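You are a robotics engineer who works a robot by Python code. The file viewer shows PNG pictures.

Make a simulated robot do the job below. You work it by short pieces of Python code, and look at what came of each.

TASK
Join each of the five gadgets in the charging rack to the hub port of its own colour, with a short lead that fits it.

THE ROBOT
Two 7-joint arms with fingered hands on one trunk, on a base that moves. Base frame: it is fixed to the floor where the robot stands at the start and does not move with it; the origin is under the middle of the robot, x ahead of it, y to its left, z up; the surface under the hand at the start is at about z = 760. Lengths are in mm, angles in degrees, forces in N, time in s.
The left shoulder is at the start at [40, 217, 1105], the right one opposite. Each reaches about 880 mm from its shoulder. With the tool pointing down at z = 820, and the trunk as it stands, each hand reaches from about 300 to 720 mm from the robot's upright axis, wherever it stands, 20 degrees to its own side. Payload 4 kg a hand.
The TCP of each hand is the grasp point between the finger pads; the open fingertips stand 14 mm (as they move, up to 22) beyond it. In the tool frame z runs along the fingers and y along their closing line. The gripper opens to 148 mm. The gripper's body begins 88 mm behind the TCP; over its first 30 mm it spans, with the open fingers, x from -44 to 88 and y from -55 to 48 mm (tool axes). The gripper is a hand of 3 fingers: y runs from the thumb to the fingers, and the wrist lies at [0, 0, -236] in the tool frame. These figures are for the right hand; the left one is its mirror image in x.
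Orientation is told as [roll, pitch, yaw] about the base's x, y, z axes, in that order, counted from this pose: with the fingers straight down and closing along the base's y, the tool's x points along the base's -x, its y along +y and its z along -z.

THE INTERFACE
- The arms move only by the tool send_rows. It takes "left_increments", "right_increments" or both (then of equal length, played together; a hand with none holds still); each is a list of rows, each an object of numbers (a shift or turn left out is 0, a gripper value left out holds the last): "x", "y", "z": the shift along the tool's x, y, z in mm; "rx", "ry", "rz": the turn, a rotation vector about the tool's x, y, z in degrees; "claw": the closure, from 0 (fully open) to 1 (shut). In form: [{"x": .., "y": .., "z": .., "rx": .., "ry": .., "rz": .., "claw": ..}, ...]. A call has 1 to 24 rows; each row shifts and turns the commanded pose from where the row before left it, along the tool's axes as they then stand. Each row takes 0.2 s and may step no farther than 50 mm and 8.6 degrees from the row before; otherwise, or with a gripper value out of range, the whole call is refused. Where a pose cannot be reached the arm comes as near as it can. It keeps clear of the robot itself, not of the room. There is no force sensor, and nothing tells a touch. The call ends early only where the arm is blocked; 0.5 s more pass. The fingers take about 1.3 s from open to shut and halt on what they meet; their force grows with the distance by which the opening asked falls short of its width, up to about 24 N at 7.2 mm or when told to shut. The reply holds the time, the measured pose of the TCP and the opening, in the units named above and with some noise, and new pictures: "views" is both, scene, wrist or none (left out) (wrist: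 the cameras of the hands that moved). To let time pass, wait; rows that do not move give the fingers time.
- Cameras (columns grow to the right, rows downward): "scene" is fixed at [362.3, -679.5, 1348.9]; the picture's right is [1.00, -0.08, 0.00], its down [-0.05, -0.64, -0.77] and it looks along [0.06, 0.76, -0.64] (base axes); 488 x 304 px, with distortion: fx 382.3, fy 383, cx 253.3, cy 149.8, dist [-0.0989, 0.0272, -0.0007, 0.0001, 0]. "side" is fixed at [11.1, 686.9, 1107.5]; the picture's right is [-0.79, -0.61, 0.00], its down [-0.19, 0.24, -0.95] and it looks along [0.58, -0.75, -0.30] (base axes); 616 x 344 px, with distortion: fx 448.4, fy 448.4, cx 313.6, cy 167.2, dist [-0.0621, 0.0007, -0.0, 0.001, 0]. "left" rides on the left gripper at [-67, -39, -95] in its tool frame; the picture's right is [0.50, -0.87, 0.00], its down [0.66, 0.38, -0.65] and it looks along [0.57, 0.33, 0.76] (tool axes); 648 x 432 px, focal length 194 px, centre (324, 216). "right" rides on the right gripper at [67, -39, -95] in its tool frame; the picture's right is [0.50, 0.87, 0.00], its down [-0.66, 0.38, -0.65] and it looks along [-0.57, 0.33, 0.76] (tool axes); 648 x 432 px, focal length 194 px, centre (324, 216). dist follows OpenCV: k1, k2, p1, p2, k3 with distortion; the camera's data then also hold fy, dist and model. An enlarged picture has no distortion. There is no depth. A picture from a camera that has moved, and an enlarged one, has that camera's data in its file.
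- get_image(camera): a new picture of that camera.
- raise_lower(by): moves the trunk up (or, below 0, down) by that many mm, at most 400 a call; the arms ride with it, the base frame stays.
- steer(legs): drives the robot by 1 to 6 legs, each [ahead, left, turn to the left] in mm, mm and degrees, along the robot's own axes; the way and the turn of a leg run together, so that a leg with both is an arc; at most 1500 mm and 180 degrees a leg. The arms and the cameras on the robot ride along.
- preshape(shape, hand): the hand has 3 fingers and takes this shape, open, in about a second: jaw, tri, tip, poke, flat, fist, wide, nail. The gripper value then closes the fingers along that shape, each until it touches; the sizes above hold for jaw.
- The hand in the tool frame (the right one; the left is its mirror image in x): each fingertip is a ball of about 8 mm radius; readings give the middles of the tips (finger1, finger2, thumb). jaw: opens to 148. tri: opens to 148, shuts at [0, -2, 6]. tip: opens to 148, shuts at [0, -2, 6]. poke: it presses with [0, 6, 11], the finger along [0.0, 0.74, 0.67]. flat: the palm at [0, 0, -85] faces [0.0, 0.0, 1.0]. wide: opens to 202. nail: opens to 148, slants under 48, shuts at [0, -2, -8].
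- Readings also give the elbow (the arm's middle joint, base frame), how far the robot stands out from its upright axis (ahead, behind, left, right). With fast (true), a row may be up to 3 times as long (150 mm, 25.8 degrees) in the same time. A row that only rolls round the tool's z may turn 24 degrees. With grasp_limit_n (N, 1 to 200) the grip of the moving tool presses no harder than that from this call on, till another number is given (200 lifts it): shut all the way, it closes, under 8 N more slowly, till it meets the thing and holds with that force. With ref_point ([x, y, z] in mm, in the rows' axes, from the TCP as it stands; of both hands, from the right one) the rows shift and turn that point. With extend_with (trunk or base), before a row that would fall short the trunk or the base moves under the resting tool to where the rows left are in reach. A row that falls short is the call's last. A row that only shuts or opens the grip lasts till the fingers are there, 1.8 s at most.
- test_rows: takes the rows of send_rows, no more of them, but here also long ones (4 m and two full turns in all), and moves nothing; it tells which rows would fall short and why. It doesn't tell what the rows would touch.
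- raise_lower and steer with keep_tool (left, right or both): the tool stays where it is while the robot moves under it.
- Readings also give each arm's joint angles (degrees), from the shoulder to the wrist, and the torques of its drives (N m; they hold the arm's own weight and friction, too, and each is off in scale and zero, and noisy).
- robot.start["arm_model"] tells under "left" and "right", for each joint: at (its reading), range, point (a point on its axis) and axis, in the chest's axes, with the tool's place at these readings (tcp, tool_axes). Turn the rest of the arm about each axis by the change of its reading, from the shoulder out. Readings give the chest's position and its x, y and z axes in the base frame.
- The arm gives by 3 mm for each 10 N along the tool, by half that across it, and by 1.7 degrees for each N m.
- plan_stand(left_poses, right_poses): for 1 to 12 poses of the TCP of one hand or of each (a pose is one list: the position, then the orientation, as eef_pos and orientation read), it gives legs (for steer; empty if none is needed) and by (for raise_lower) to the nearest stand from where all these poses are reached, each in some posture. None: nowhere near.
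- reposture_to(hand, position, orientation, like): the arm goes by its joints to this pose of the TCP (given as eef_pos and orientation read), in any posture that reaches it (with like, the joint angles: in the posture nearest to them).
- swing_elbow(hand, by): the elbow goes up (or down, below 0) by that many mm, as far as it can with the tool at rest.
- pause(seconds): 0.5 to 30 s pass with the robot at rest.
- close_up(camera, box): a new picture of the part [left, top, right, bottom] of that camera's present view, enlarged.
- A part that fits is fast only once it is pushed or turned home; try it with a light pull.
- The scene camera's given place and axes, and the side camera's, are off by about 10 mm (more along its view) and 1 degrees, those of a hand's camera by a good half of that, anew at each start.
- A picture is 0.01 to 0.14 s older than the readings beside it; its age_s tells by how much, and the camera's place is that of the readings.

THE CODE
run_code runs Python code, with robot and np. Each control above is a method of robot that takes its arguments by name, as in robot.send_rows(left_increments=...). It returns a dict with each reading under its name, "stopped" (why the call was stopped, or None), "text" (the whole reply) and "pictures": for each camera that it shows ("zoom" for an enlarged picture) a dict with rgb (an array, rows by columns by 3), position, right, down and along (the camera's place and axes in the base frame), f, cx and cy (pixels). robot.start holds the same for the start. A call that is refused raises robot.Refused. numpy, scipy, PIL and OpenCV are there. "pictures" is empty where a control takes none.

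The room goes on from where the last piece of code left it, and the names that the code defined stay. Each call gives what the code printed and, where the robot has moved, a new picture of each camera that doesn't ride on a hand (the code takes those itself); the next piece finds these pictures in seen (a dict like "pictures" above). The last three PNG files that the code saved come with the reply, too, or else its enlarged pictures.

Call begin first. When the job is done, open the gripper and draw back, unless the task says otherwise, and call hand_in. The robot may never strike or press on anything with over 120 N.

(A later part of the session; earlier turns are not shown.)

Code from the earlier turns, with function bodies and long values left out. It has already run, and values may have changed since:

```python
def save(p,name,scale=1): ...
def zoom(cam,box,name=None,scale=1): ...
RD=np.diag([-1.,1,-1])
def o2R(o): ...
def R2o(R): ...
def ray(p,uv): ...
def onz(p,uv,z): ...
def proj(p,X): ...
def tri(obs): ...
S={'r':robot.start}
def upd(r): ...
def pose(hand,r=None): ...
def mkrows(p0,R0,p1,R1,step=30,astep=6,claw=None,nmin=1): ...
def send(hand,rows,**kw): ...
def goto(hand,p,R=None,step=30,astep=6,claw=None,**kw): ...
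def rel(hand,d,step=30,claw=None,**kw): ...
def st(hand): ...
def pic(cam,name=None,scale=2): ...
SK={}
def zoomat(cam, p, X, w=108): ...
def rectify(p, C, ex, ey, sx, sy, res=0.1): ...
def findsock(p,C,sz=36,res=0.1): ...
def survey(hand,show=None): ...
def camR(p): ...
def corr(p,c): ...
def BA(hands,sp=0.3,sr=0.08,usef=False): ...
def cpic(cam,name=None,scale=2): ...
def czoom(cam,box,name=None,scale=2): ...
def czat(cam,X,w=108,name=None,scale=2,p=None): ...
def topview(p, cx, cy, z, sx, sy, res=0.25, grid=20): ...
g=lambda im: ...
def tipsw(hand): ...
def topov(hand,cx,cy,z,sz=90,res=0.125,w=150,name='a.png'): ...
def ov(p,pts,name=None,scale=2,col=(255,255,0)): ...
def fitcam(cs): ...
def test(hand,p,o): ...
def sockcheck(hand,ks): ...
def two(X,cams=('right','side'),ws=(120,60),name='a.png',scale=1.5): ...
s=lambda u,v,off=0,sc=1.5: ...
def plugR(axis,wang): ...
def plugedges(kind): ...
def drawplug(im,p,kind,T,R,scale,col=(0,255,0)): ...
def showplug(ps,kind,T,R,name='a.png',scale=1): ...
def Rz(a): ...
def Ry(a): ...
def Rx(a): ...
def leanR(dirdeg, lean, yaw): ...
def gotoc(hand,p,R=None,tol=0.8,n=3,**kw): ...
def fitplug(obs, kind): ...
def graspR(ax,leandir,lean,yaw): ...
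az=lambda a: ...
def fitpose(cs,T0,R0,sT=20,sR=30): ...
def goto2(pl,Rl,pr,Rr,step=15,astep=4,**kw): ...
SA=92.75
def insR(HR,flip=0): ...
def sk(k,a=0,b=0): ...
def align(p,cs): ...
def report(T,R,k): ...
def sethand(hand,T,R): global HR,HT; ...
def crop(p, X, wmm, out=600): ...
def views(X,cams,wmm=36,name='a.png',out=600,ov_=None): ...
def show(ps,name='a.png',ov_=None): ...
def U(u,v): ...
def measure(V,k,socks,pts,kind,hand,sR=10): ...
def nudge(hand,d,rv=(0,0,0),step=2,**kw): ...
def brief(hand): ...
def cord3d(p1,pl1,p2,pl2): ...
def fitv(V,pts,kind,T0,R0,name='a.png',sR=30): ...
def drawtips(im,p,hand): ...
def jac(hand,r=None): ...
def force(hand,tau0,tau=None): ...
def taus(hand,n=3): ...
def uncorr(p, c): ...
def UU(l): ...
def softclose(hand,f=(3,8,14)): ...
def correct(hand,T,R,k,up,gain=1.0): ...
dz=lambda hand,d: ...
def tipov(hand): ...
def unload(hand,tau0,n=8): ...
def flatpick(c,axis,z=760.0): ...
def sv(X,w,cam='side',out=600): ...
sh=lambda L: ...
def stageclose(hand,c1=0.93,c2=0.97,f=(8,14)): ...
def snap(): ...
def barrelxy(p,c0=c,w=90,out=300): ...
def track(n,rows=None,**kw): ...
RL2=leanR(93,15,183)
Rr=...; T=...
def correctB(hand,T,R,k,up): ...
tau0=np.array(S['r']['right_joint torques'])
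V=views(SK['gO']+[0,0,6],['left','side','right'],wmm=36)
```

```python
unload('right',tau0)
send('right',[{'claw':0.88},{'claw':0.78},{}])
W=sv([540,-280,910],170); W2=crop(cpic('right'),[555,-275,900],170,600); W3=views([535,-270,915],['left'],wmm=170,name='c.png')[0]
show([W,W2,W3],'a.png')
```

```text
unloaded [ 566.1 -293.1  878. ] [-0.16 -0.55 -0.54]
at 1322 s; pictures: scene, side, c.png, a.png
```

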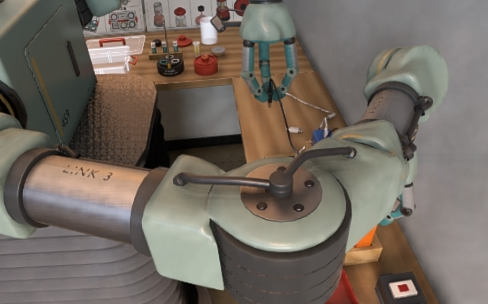

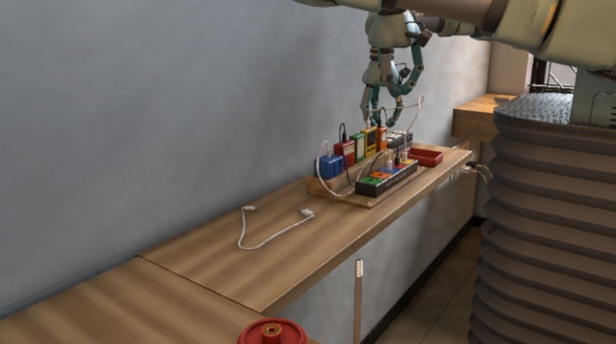

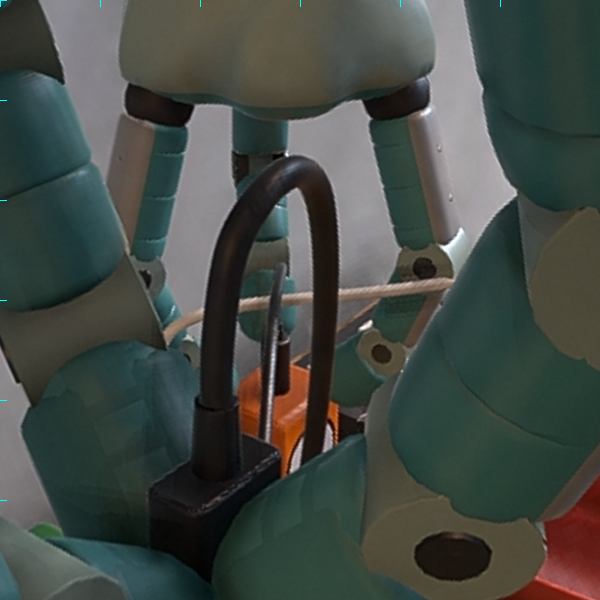

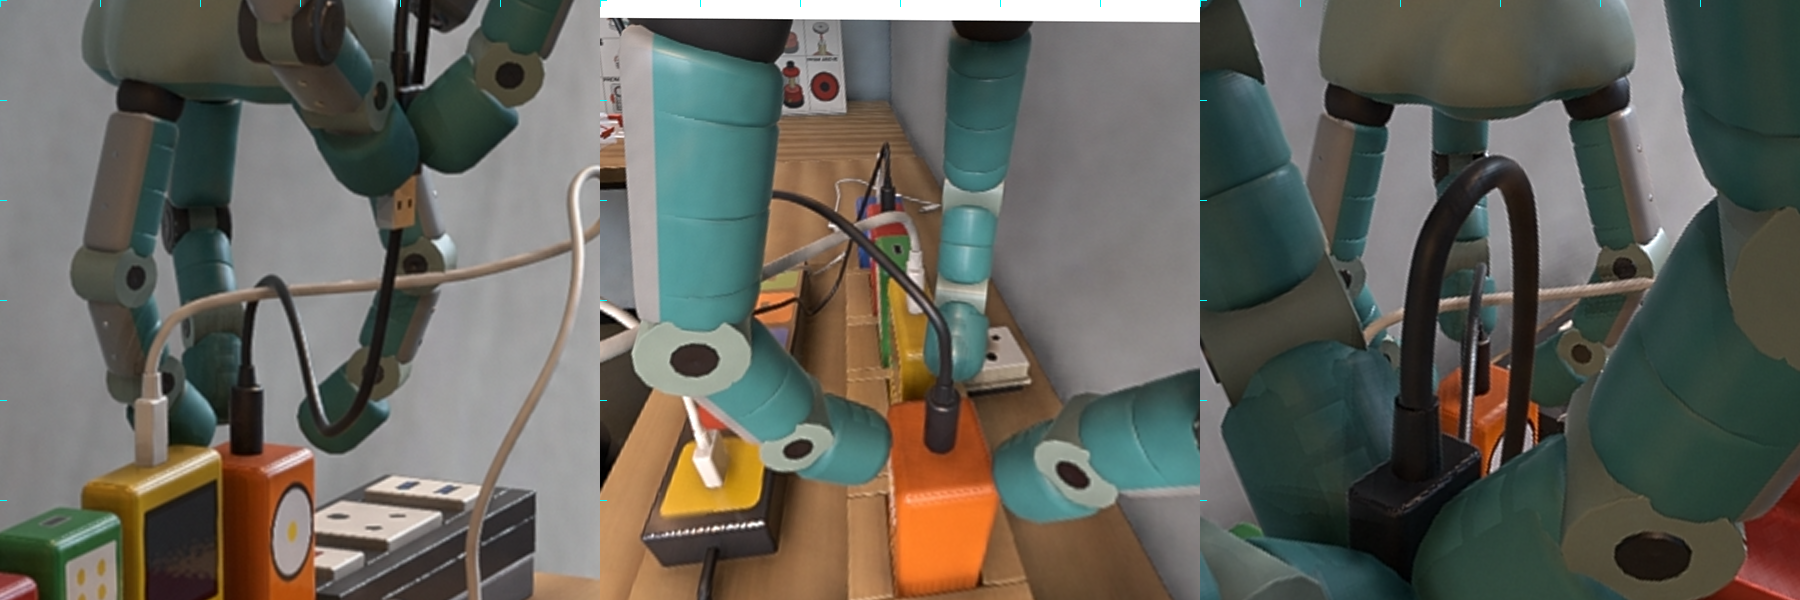

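```python
rel('right',[0,0,60],step=8); 
W=sv([540,-280,910],170)
goto('right',[555,-300,1040],Rz(40)@RD,step=20,claw=0.65)
goto('right',[368,-335,1040],Rz(10)@RD,step=25)
goto('right',[364,-285,900],Rz(10)@RD,step=25)
goto('right',[364,-282,825],Rz(10)@RD,step=15)
print(pose('right')[0],pose('left')[0])
W2=sv([490,-180,890],300,cam='scene'); W3=sv([490,-180,890],300)
show([W,W2,W3],'a.png')
```

```text
[ 365.3 -283.5  825.4] [ 426.3 -109.7  989.5]
at 1331 s; pictures: scene, side, a.png
```

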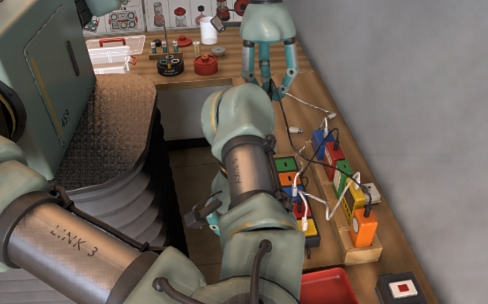

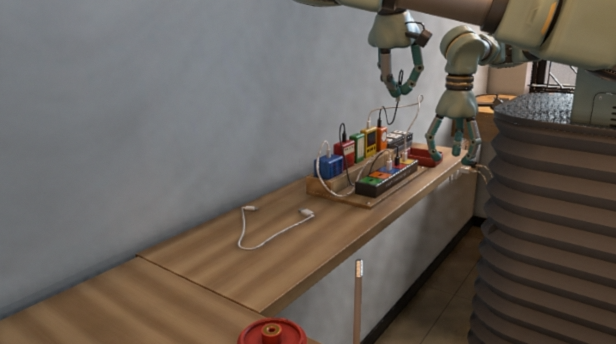

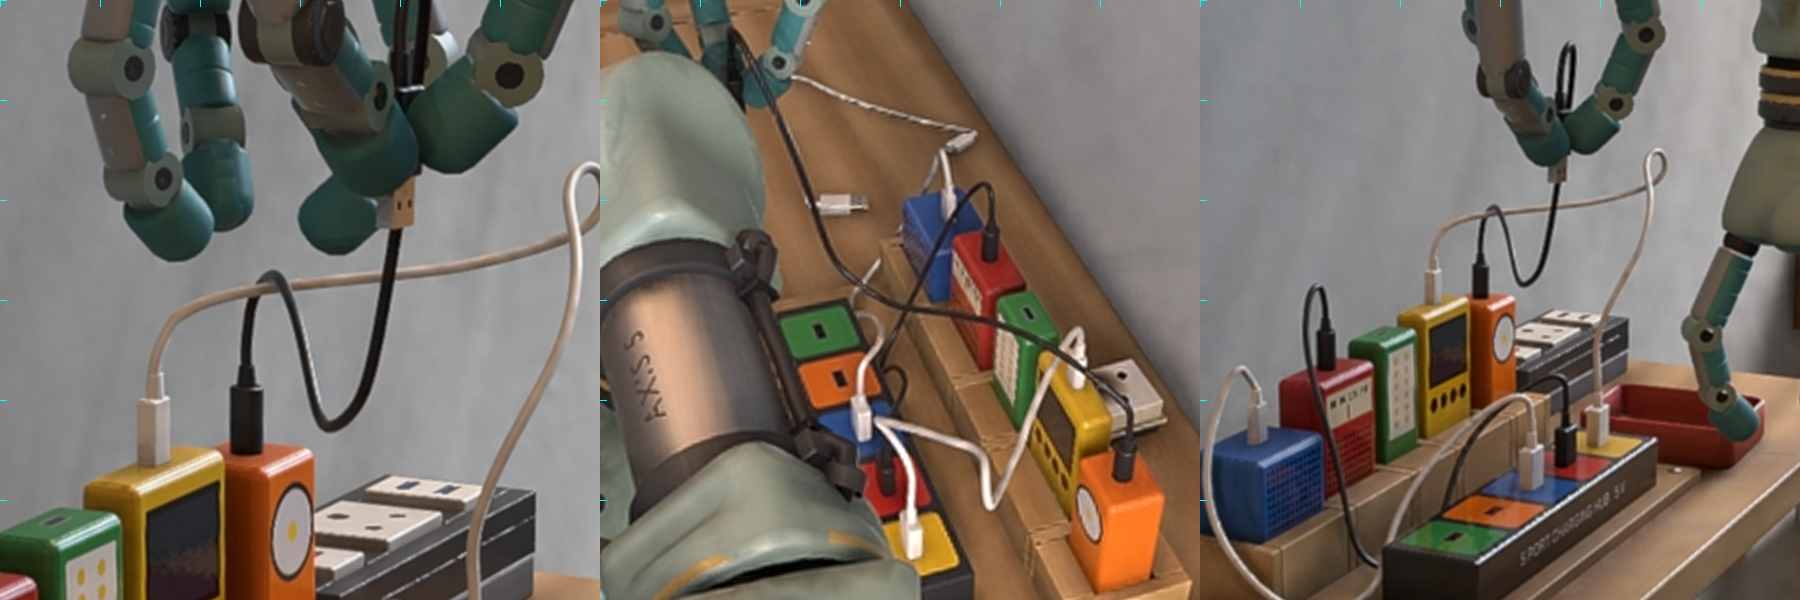

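```python
goto('left',[462,-122,920],RL2,step=10)
goto('left',[467,-127,865],RL2,step=6); upd(robot.pause(seconds=0.5))
print(pose('left')[0],S['r']['left_fingertips'])
X=pose('left')[0]+[0,-3,-18]
V=views(X,['left','side','right'],wmm=60)
W2=sv([490,-180,860],260,cam='scene'); W3=sv([490,-180,860],260); show([W2,W3],'b.png')
```

```text
[ 465.1 -129.1  866.1] [[-8.7, 5.5, 5.4], [9.6, 5.9, 4.9], [0.4, -7.3, 4.9]]
at 1336 s; pictures: scene, side, a.png, b.png
```

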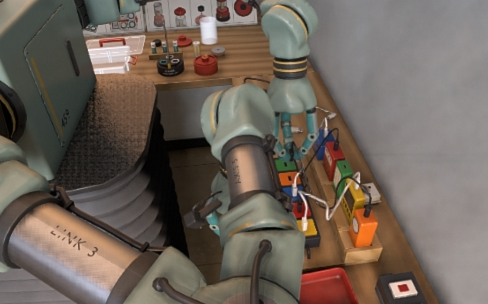

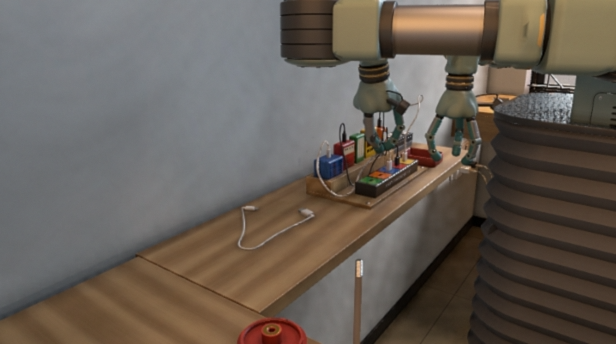

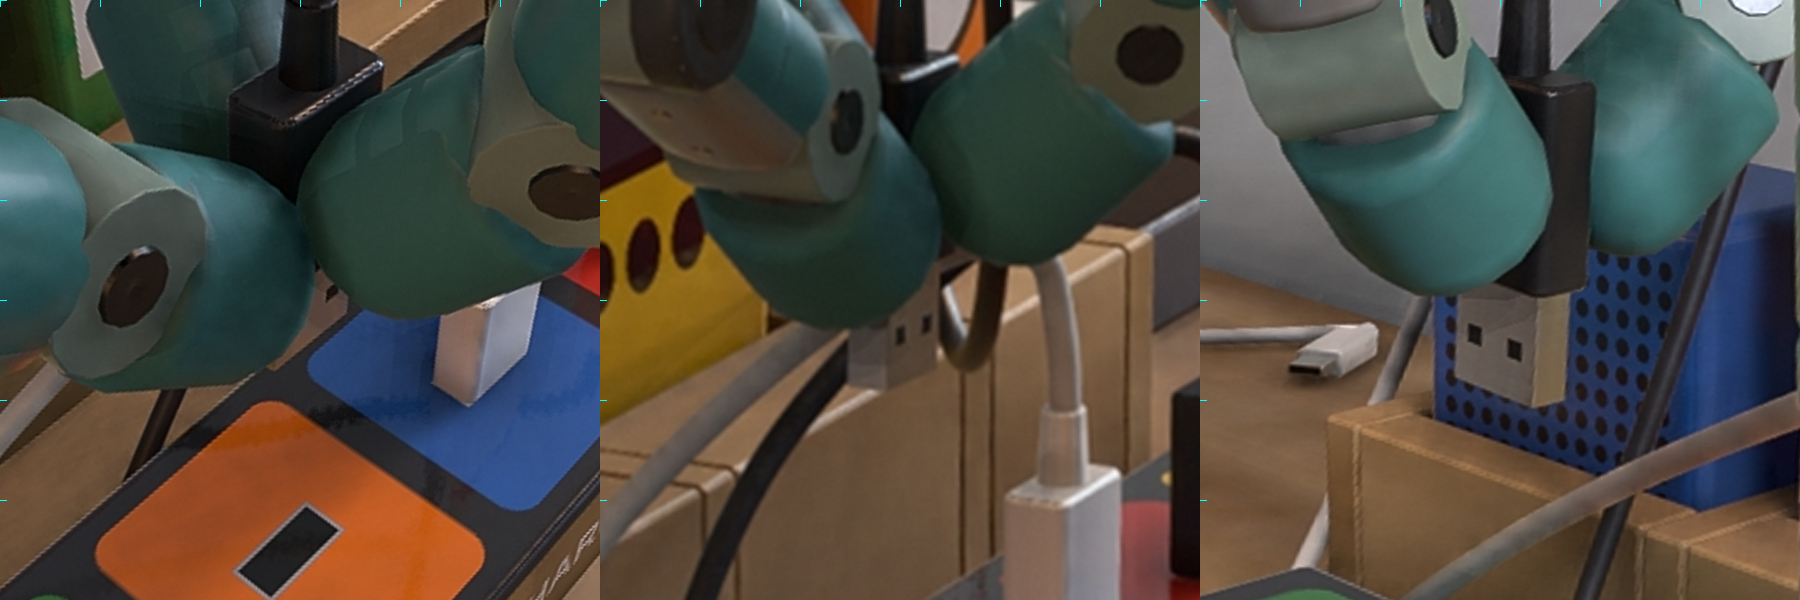

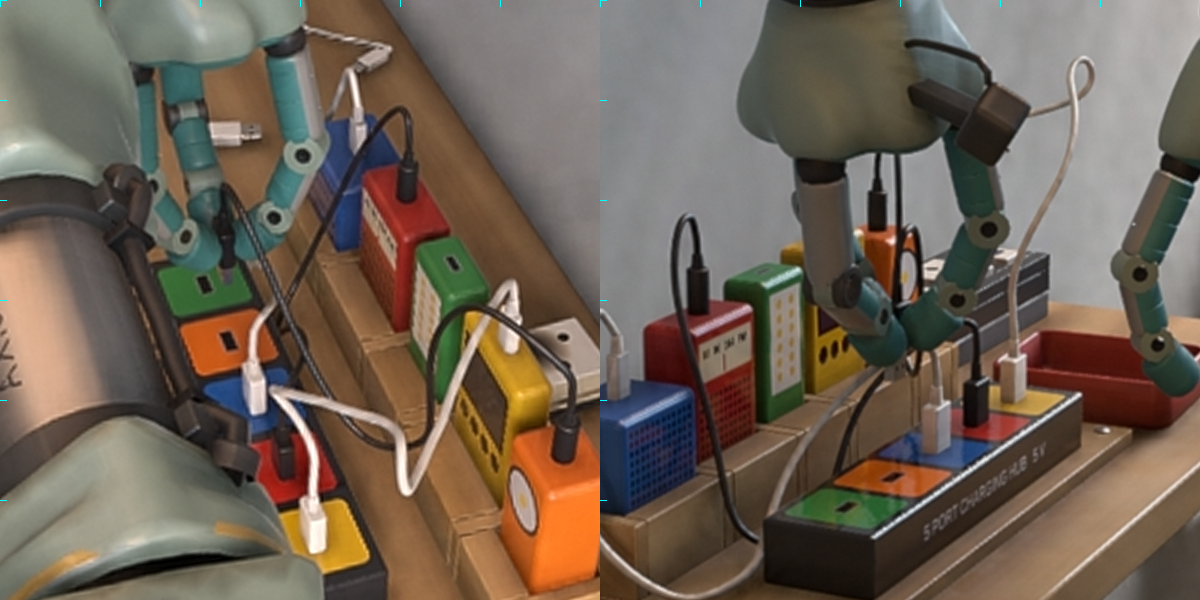

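```python
T,Rr=fitv(V,[(1533,407,(-6,-2.25,0)),(1564,399,(-6,2.25,0)),(1455,373,(6,-2.25,0)),(886,389,(6,-2.25,0)),(848,385,(6,2.25,0)),(936,369,(-6,-2.25,0)),(1553,92,(-7,-3.3,-32)),(1595,85,(-7,3.3,-32)),(283,125,(7,-3.3,-32)),(230,97,(7,3.3,-32)),(384,62,(-7,-3.3,-32))],'A',X-[0,0,8],plugR([0,0,-1],SA),name='b.png')
sethand('left',T,Rr); report(T,Rr,'hO')
correct('left',T,Rr,'hO',12); upd(robot.pause(seconds=0.5))
print(pose('left')[0],S['r']['left_orientation'])
V=views(SK['hO']+[0,0,14],['left','side','right'],wmm=50)
```

```text
res mm [-0.18 -0.54  0.18 -0.43  0.12 -0.73 -0.01  0.1  -0.18  0.03  0.62  0.15  0.39 -0.4   1.38 -0.24  0.    0.86 -0.16  0.58  0.52  1.08]
tip [ 466.03 -132.62  839.72] axis [-0.03  0.09 -1.  ] width az 90.7
in hand [ 0.79 -3.48 26.39] axis [-0.02 -0.35  0.94] width az -87.6
tip off: along(y) 0.29 across(x) -1.47 up 43.44 | axis lean y 5.1 x -1.5 | twist -2.0
move [  1.48  -0.22 -31.44] turn [-4.99 -1.83  1.95]
[ 468.5 -125.4  833.1] [20.2, 1.5, -174.8]
at 1340 s; pictures: scene, side, b.png, a.png
```

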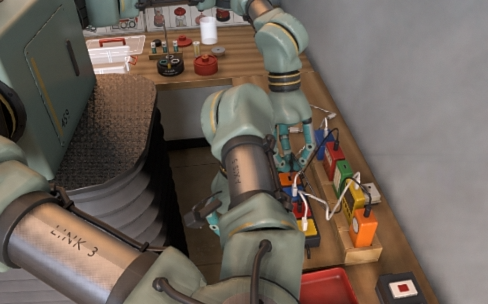

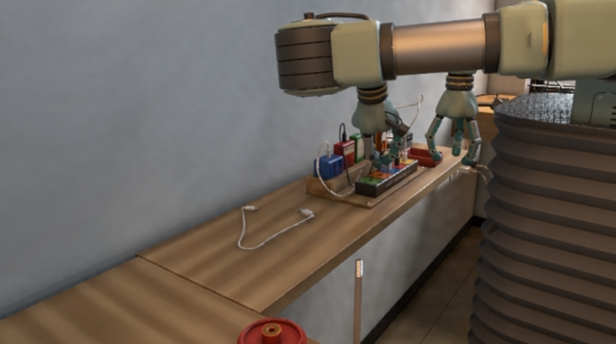

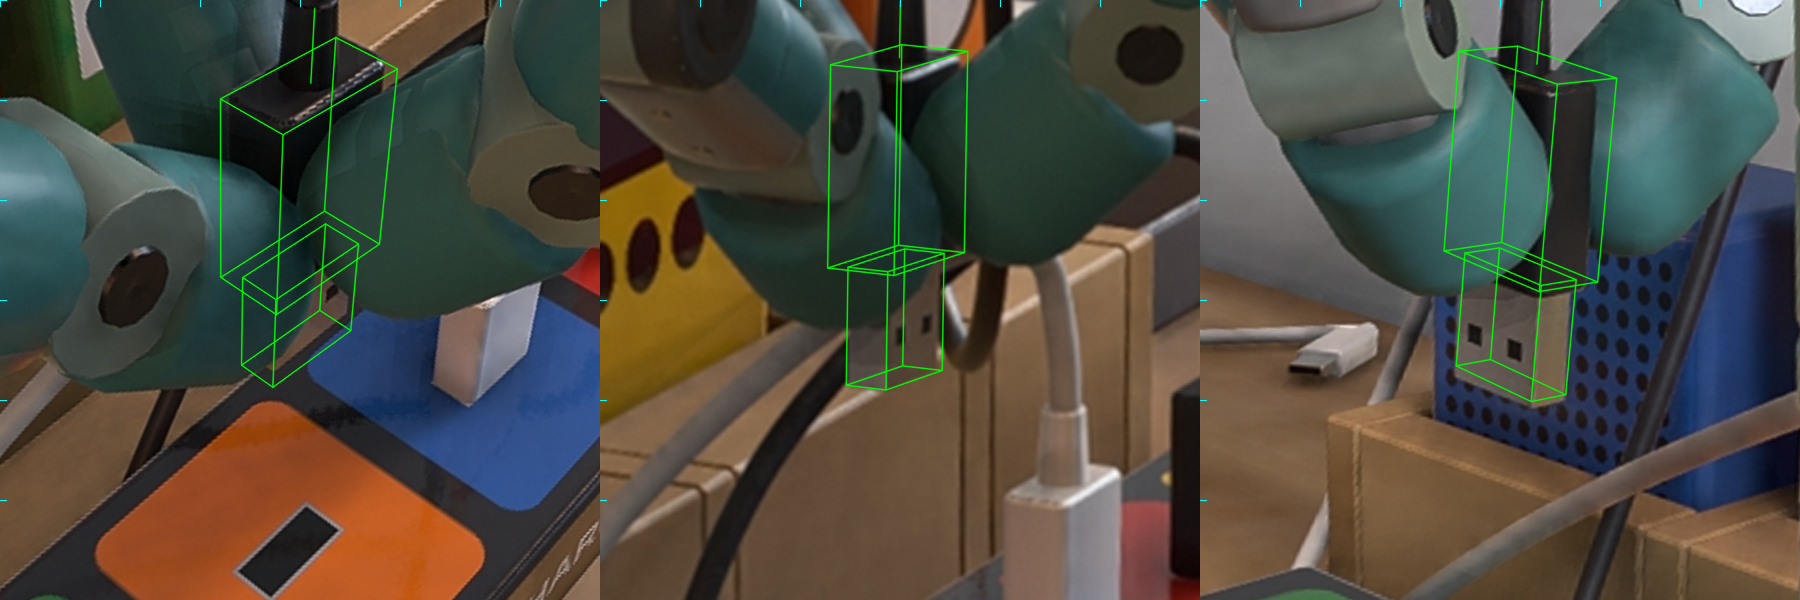

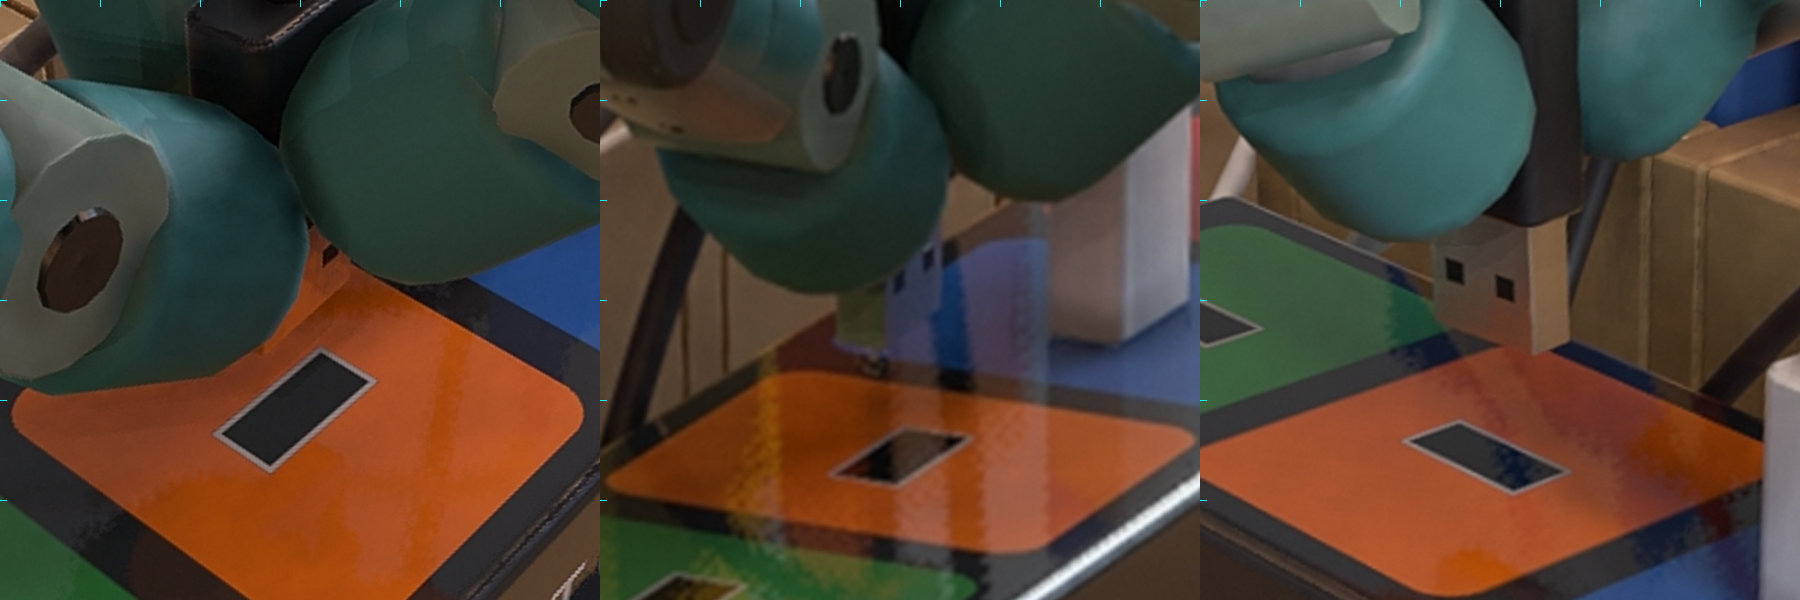

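```python
T,Rr=measure(V,'hO',[(296,410),(902,455),(1487,457)],[(1532,354,(-6,-2.25,0)),(1569,342,(-6,2.25,0)),(1435,317,(6,-2.25,0)),(1530,226,(-6,-2.25,-11.6)),(884,349,(6,-2.25,0)),(836,343,(6,2.25,0)),(943,327,(-6,-2.25,0)),(262,353,(6,-2.25,0)),(352,276,(-6,-2.25,0)),(250,46,(7,-3.3,-32)),(189,20,(7,3.3,-32))],'A','left')
sethand('left',T,Rr)
correct('left',T,Rr,'hO',3.5); upd(robot.pause(seconds=0.5))
V=views(SK['hO']+[0,0,8],['left','side','right'],wmm=40,name='b.png')
```

```text
align [0.36 0.43] res px [0. 0.]
align [-0.17  0.34] res px [0. 0.]
align [ 1.1  -0.34] res px [-0. -0.]
res mm [ 0.    0.43  0.18  0.19 -0.08  0.26  0.07  0.09 -0.08  0.01 -0.18 -0.12  0.01 -1.64 -0.14  0.64 -0.14  0.7   0.38  0.2  -0.35 -0.43]
tip off: along(y) -0.33 across(x) 1.40 up 11.20 | axis lean y -0.4 x 0.5 | twist 1.5
in hand [-0.95 -1.61 26.69] axis [-0.02 -0.34  0.94] width az -89.0
move [-1.41  0.27 -7.7 ] turn [ 0.41  0.55 -1.53]
at 1342 s; pictures: scene, side, a.png, b.png
```

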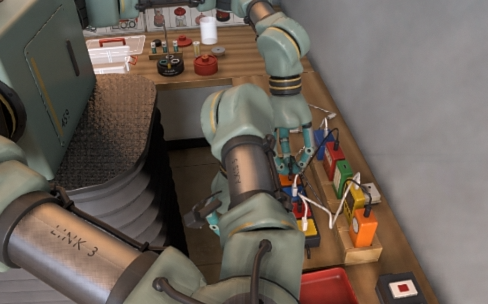

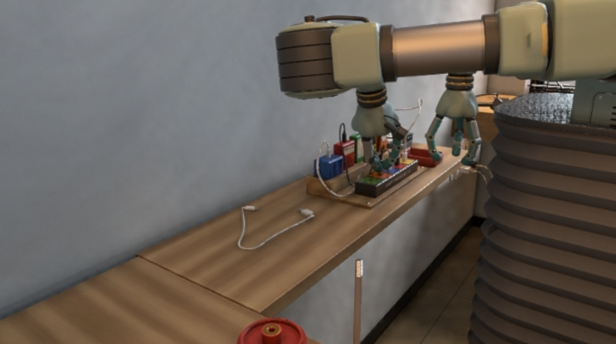

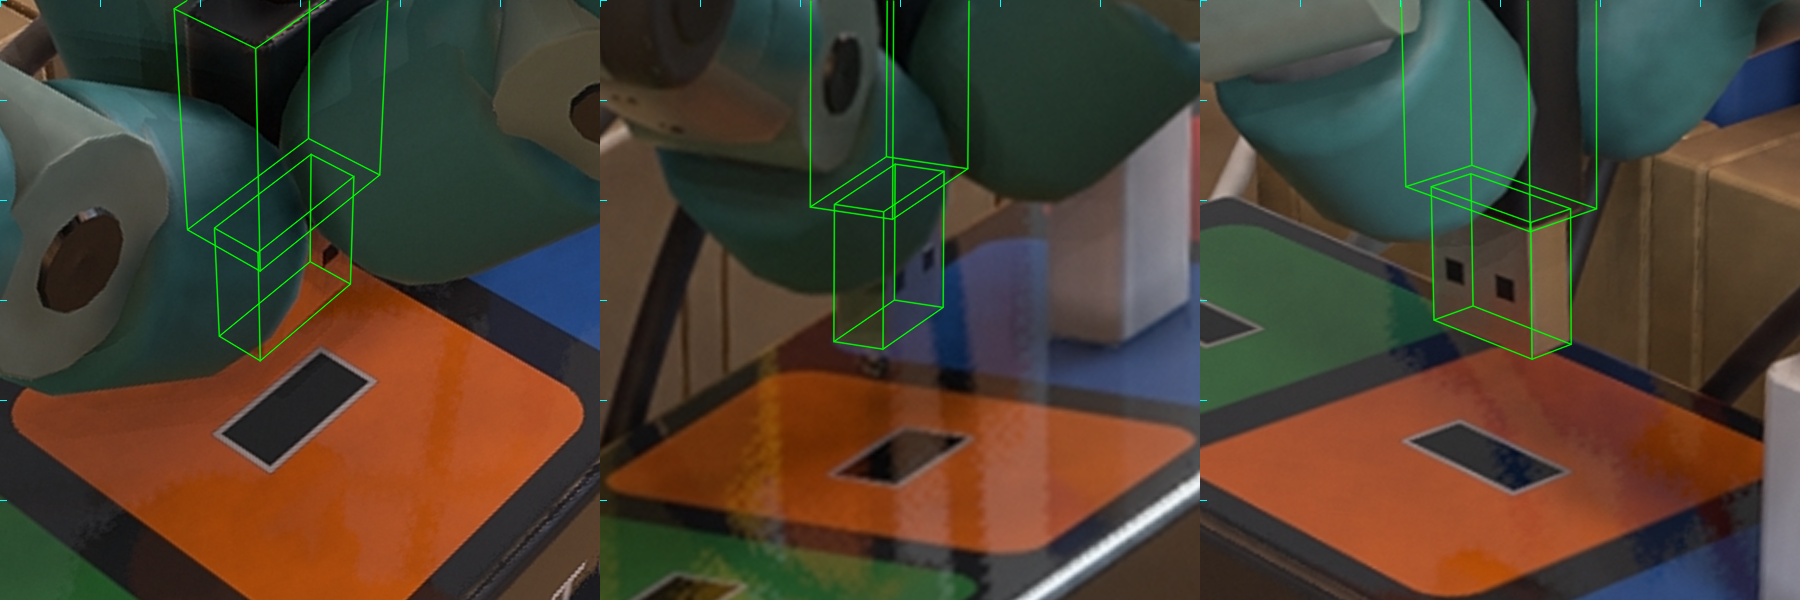

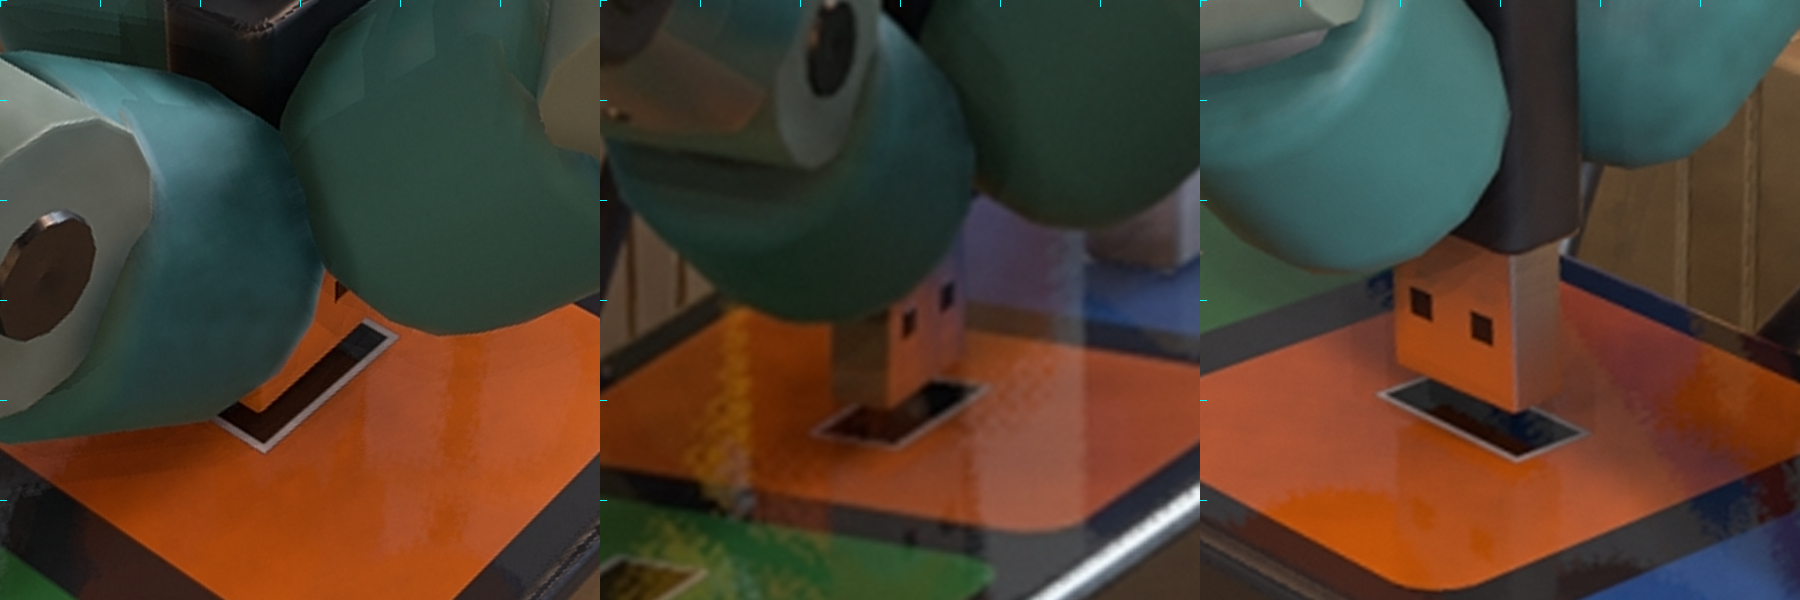

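```python
tau0=np.array(S['r']['left_joint torques'])
for i,d in enumerate([[0.1,-0.55,-1.5],[0,0,-1.6],[0,0,-1.6],[0,0,-1.6],[0,0,-1.6]]):
    send('left',[dz('left',d),{}]); F=force('left',tau0); print(pose('left')[0],F)
    if F[2]<-8: break
V=views(SK['hO']+[0,0,8],['left','side','right'],wmm=40)
```

```text
[ 466.1 -126.1  823.9] [ 0.35 -0.98 -1.79]
[ 466.6 -125.5  822.5] [ 0.06 -0.46 -1.49]
[ 465.8 -127.1  821.2] [ 0.12  0.15 -2.83]
[ 466.1 -126.8  820.3] [ 0.42 -0.68 -4.62]
[ 465.7 -126.5  819.1] [ 0.36 -1.04 -5.46]
at 1345 s; pictures: scene, side, a.png
```

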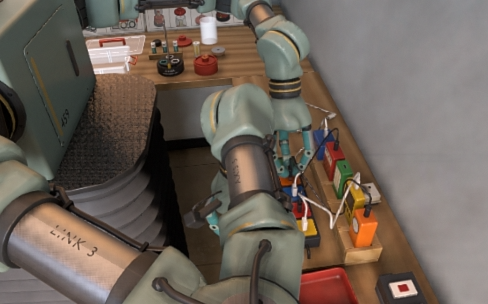

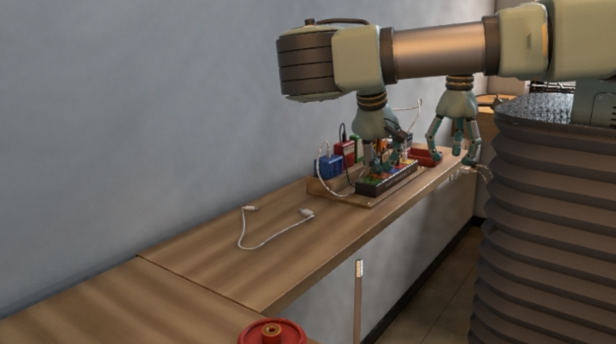

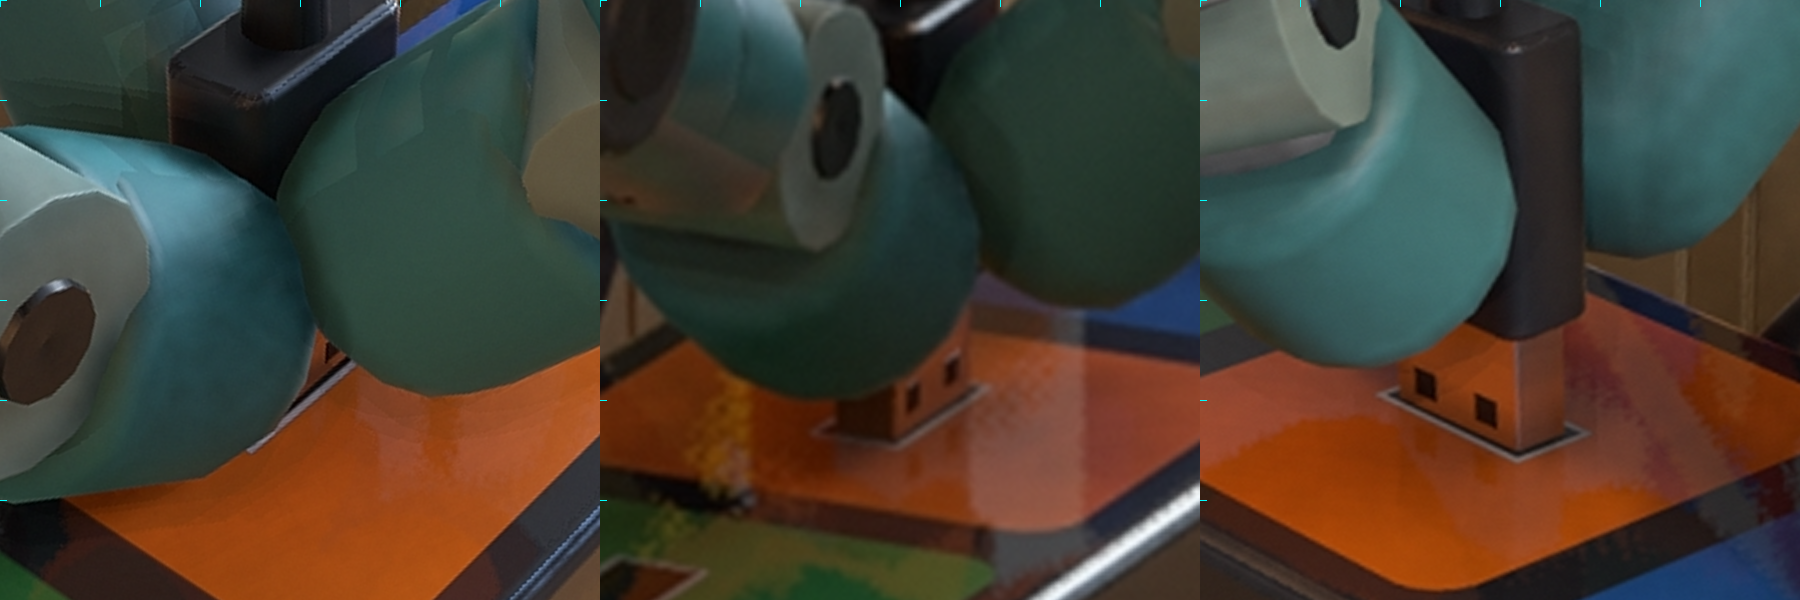

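```python
send('left',[dz('left',[0,0,-1.5]),{}],grasp_limit_n=16); print(pose('left')[0],force('left',tau0))
for i in range(5):
    send('left',[dz('left',[0,0,-1.5]),{}]); F=force('left',tau0); print(pose('left')[0],F,tipsw('left')[2])
    if F[2]<-13 or tipsw('left')[2][2]<806: break
V=views(SK['hO']+[0,0,8],['left','side','right'],wmm=40)
```

```text
[ 466.8 -126.3  818.4] [ 0.65 -1.42 -6.78]
[ 466.2 -125.9  816.7] [ 0.52 -0.82 -6.4 ] [ 466.2  -121.    810.49]
[ 466.4 -125.6  815.7] [ 0.43 -0.7  -7.86] [ 466.42 -120.7   809.49]
[ 465.9 -125.8  816.6] [ 0.71 -1.06 -8.63] [ 465.77 -121.88  810.95]
[ 465.4 -125.1  814.3] [  0.17  -1.16 -10.06] [ 465.28 -121.19  808.64]
[ 466.2 -125.4  814. ] [  0.69  -2.81 -11.8 ] [ 465.59 -120.54  809.57]
at 1348 s; pictures: scene, side, a.png
```

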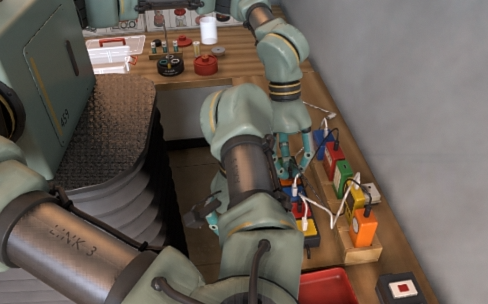

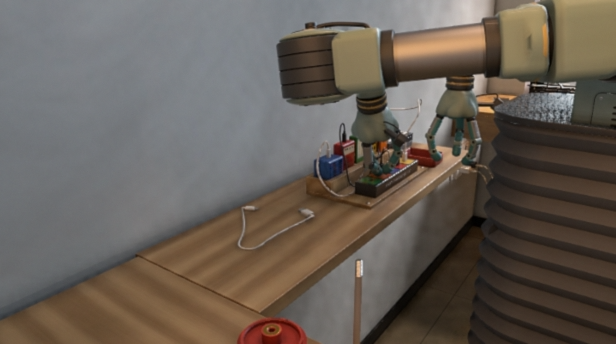

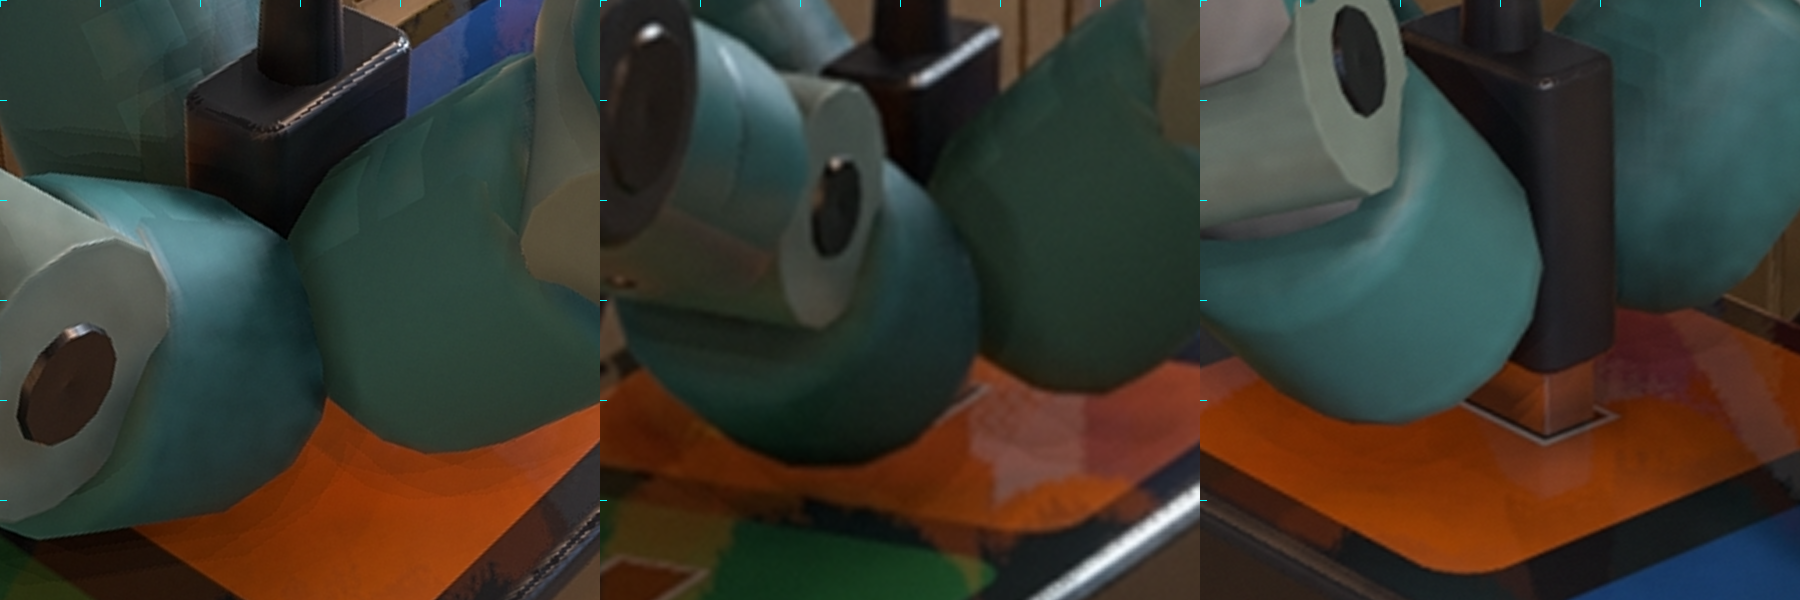

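```python
unload('left',tau0)
send('left',[{'claw':0.91}],grasp_limit_n=5)
send('left',[dict(dz('left',[0,0,3]),claw=0.87)])
pL=SK['hO']+5.5*az(SA)+[0,0,23.5]; RLu=Rz(182.75)@RD
gotoc('left',pL,RLu,step=3,astep=3)
print(pose('left')[0],pL,S['r']['left_fingertips'])
V=views(SK['hO']+[0,0,12],['left','side','right'],wmm=60,ov_=tipov('left'))
```

```text
unloaded [ 466.1 -125.2  814.5] [-0.69 -0.57 -2.74]
[ 467.5 -126.7  819.9] [ 467.24 -127.34  819.79] [[-14.7, 8.7, 6.1], [14.9, 9.3, 6.0], [0.3, -18.1, 6.1]]
at 1354 s; pictures: scene, side, a.png
```

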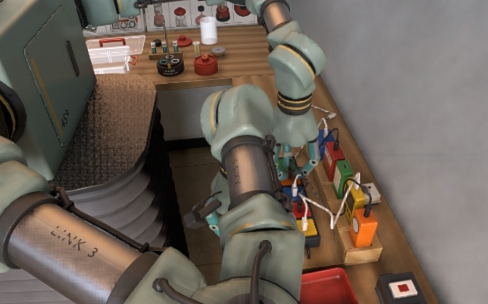

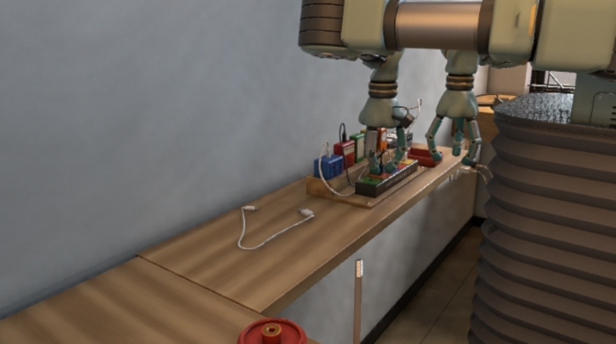

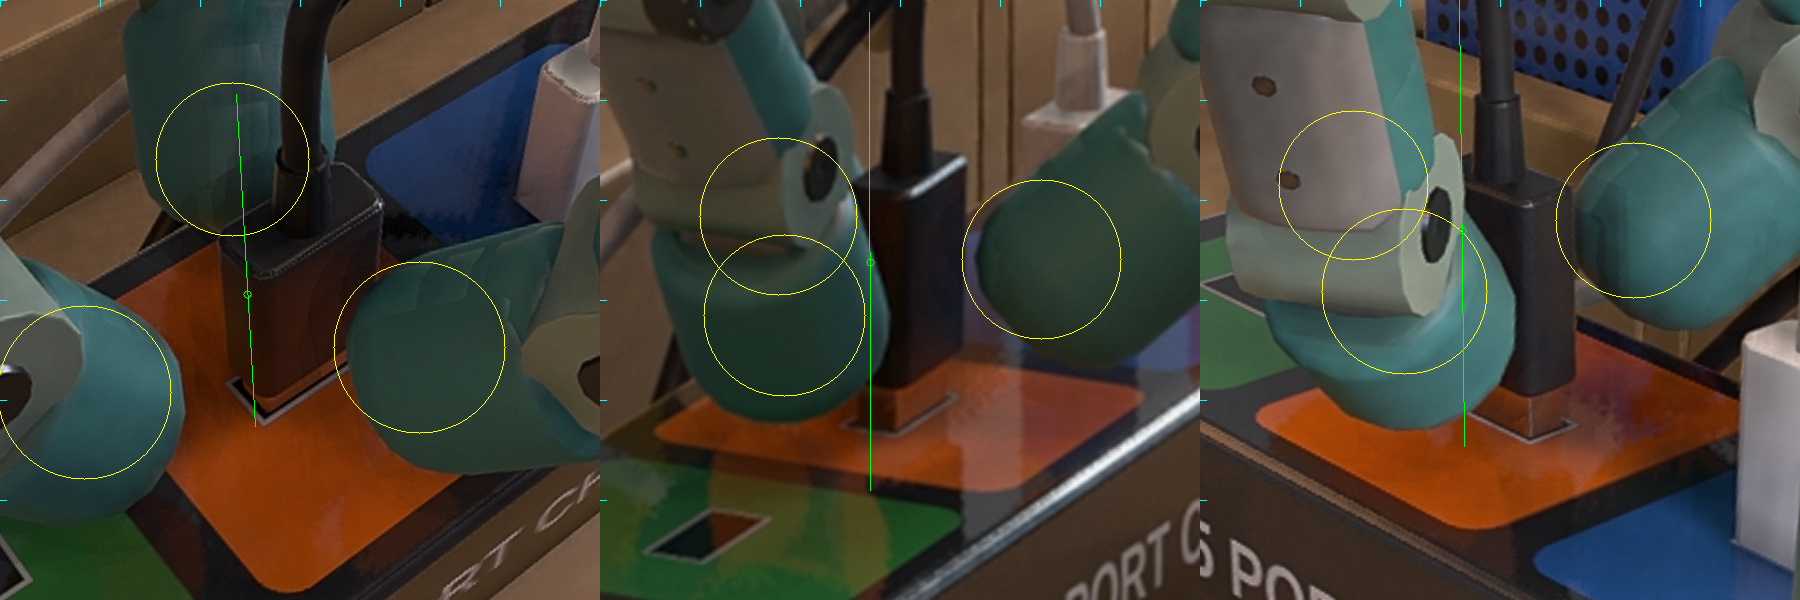

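```python
send('left',[dz('left',[0,0,2]),{}])
send('left',[{'claw':0.97}],grasp_limit_n=4)
send('left',[{},{}],grasp_limit_n=12); send('left',[{},{}],grasp_limit_n=21)
print(S['r']['left_fingertips'],pose('left')[0])
tau1=np.array(S['r']['left_joint torques']); print(force('left',tau0))
for i in range(10):
    send('left',[dz('left',[0,0,-1.6]),{}]); F=force('left',tau1); print(pose('left')[0],F)
    if F[2]<-17: break
print(S['r']['left_fingertips'])
V=views(SK['hO']+[0,0,8],['left','side','right'],wmm=40)
```

```text
[[-8.9, 3.9, 5.3], [8.9, 3.8, 4.8], [-0.2, -9.0, 4.5]] [ 467.2 -127.4  821.9]
[0.26 2.24 1.27]
[ 467.4 -126.7  822. ] [-0.51 -0.14 -3.28]
[ 467.4 -126.8  821.7] [-0.14 -1.25 -5.77]
[ 466.6 -127.2  820.6] [ 0.28 -2.05 -7.45]
[ 466.8 -127.3  820.3] [  0.46  -1.83 -10.26]
[ 466.  -126.   819.4] [  0.3   -2.56 -13.15]
[ 466.9 -126.3  818.9] [  0.39  -3.01 -13.62]
[ 466.9 -126.5  817.1] [  0.57  -3.31 -15.33]
[ 467.1 -126.1  815.4] [  1.05  -2.45 -12.23]
[ 466.7 -126.3  815.1] [ -0.06  -2.63 -14.23]
[ 466.7 -126.7  813.1] [  0.14  -3.18 -17.27]
[[-8.6, 2.6, 5.0], [8.5, 3.1, 4.0], [0.1, -8.5, 3.5]]
at 1363 s; pictures: scene, side, a.png
```

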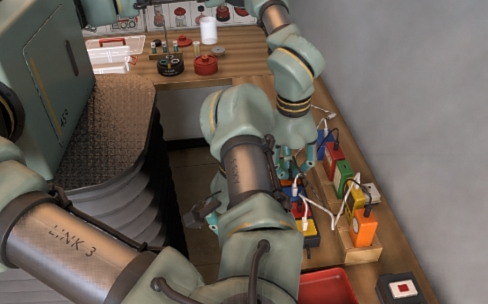

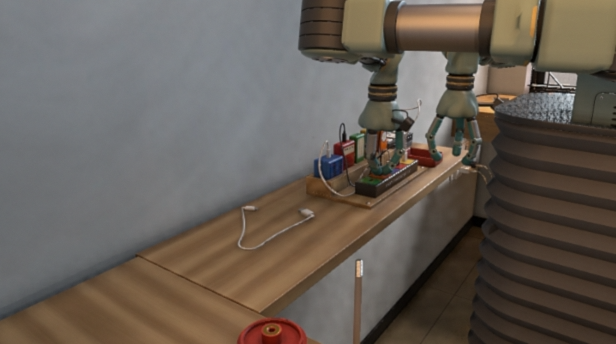

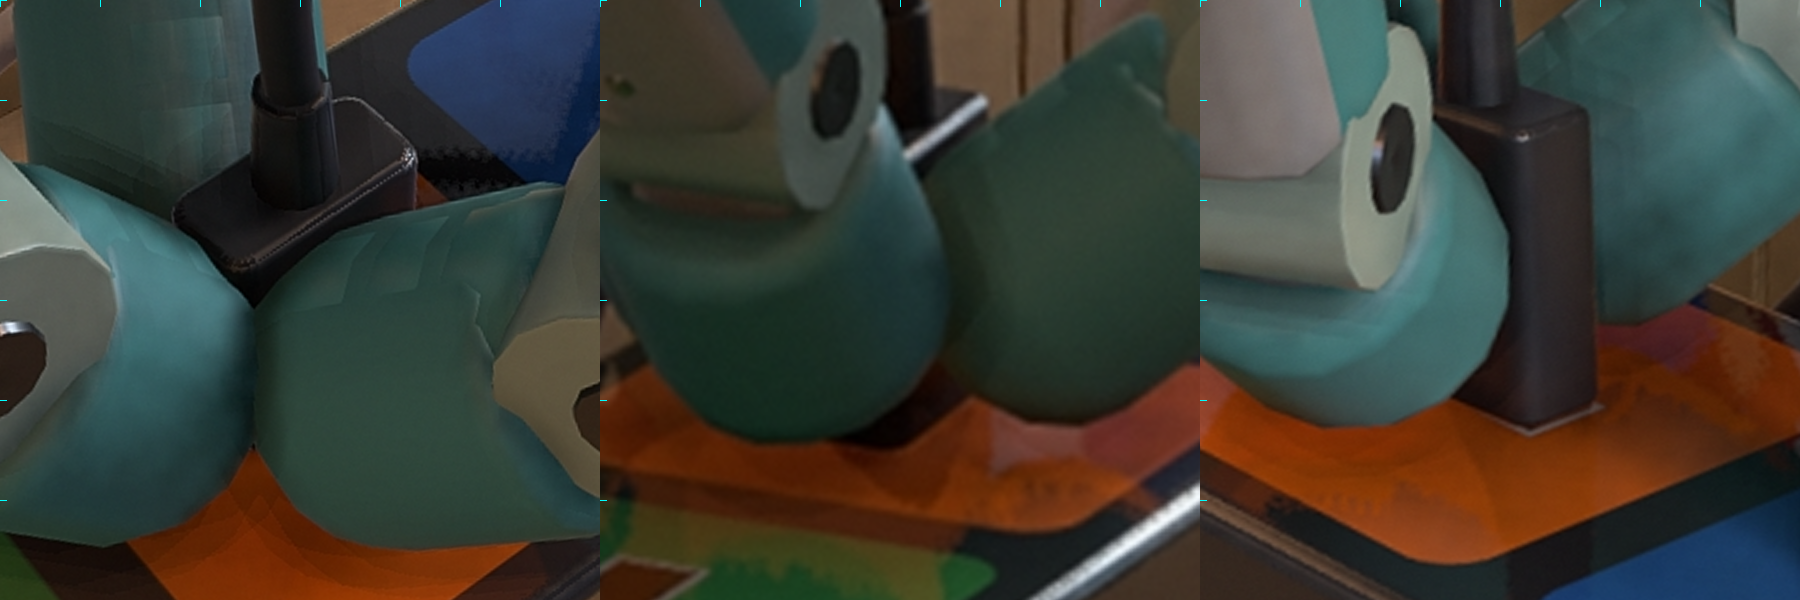

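```python
for i in range(3):
    send('left',[dz('left',[0,0,-1.3]),{}]); F=force('left',tau1); print(pose('left')[0],F)
    if F[2]<-21: break
print(S['r']['left_fingertips'])
V=views(SK['hO']+[0,0,8],['left','side','right'],wmm=40)
```

```text
[ 468.1 -126.   812.4] [  1.09  -3.25 -17.83]
[ 467.9 -127.   812.6] [  1.57  -3.9  -18.53]
[ 468.3 -126.4  811.7] [  1.92  -3.93 -19.59]
[[-8.8, 1.5, 3.9], [9.2, 2.0, 4.1], [-0.2, -7.3, 3.5]]
at 1365 s; pictures: scene, side, a.png
```

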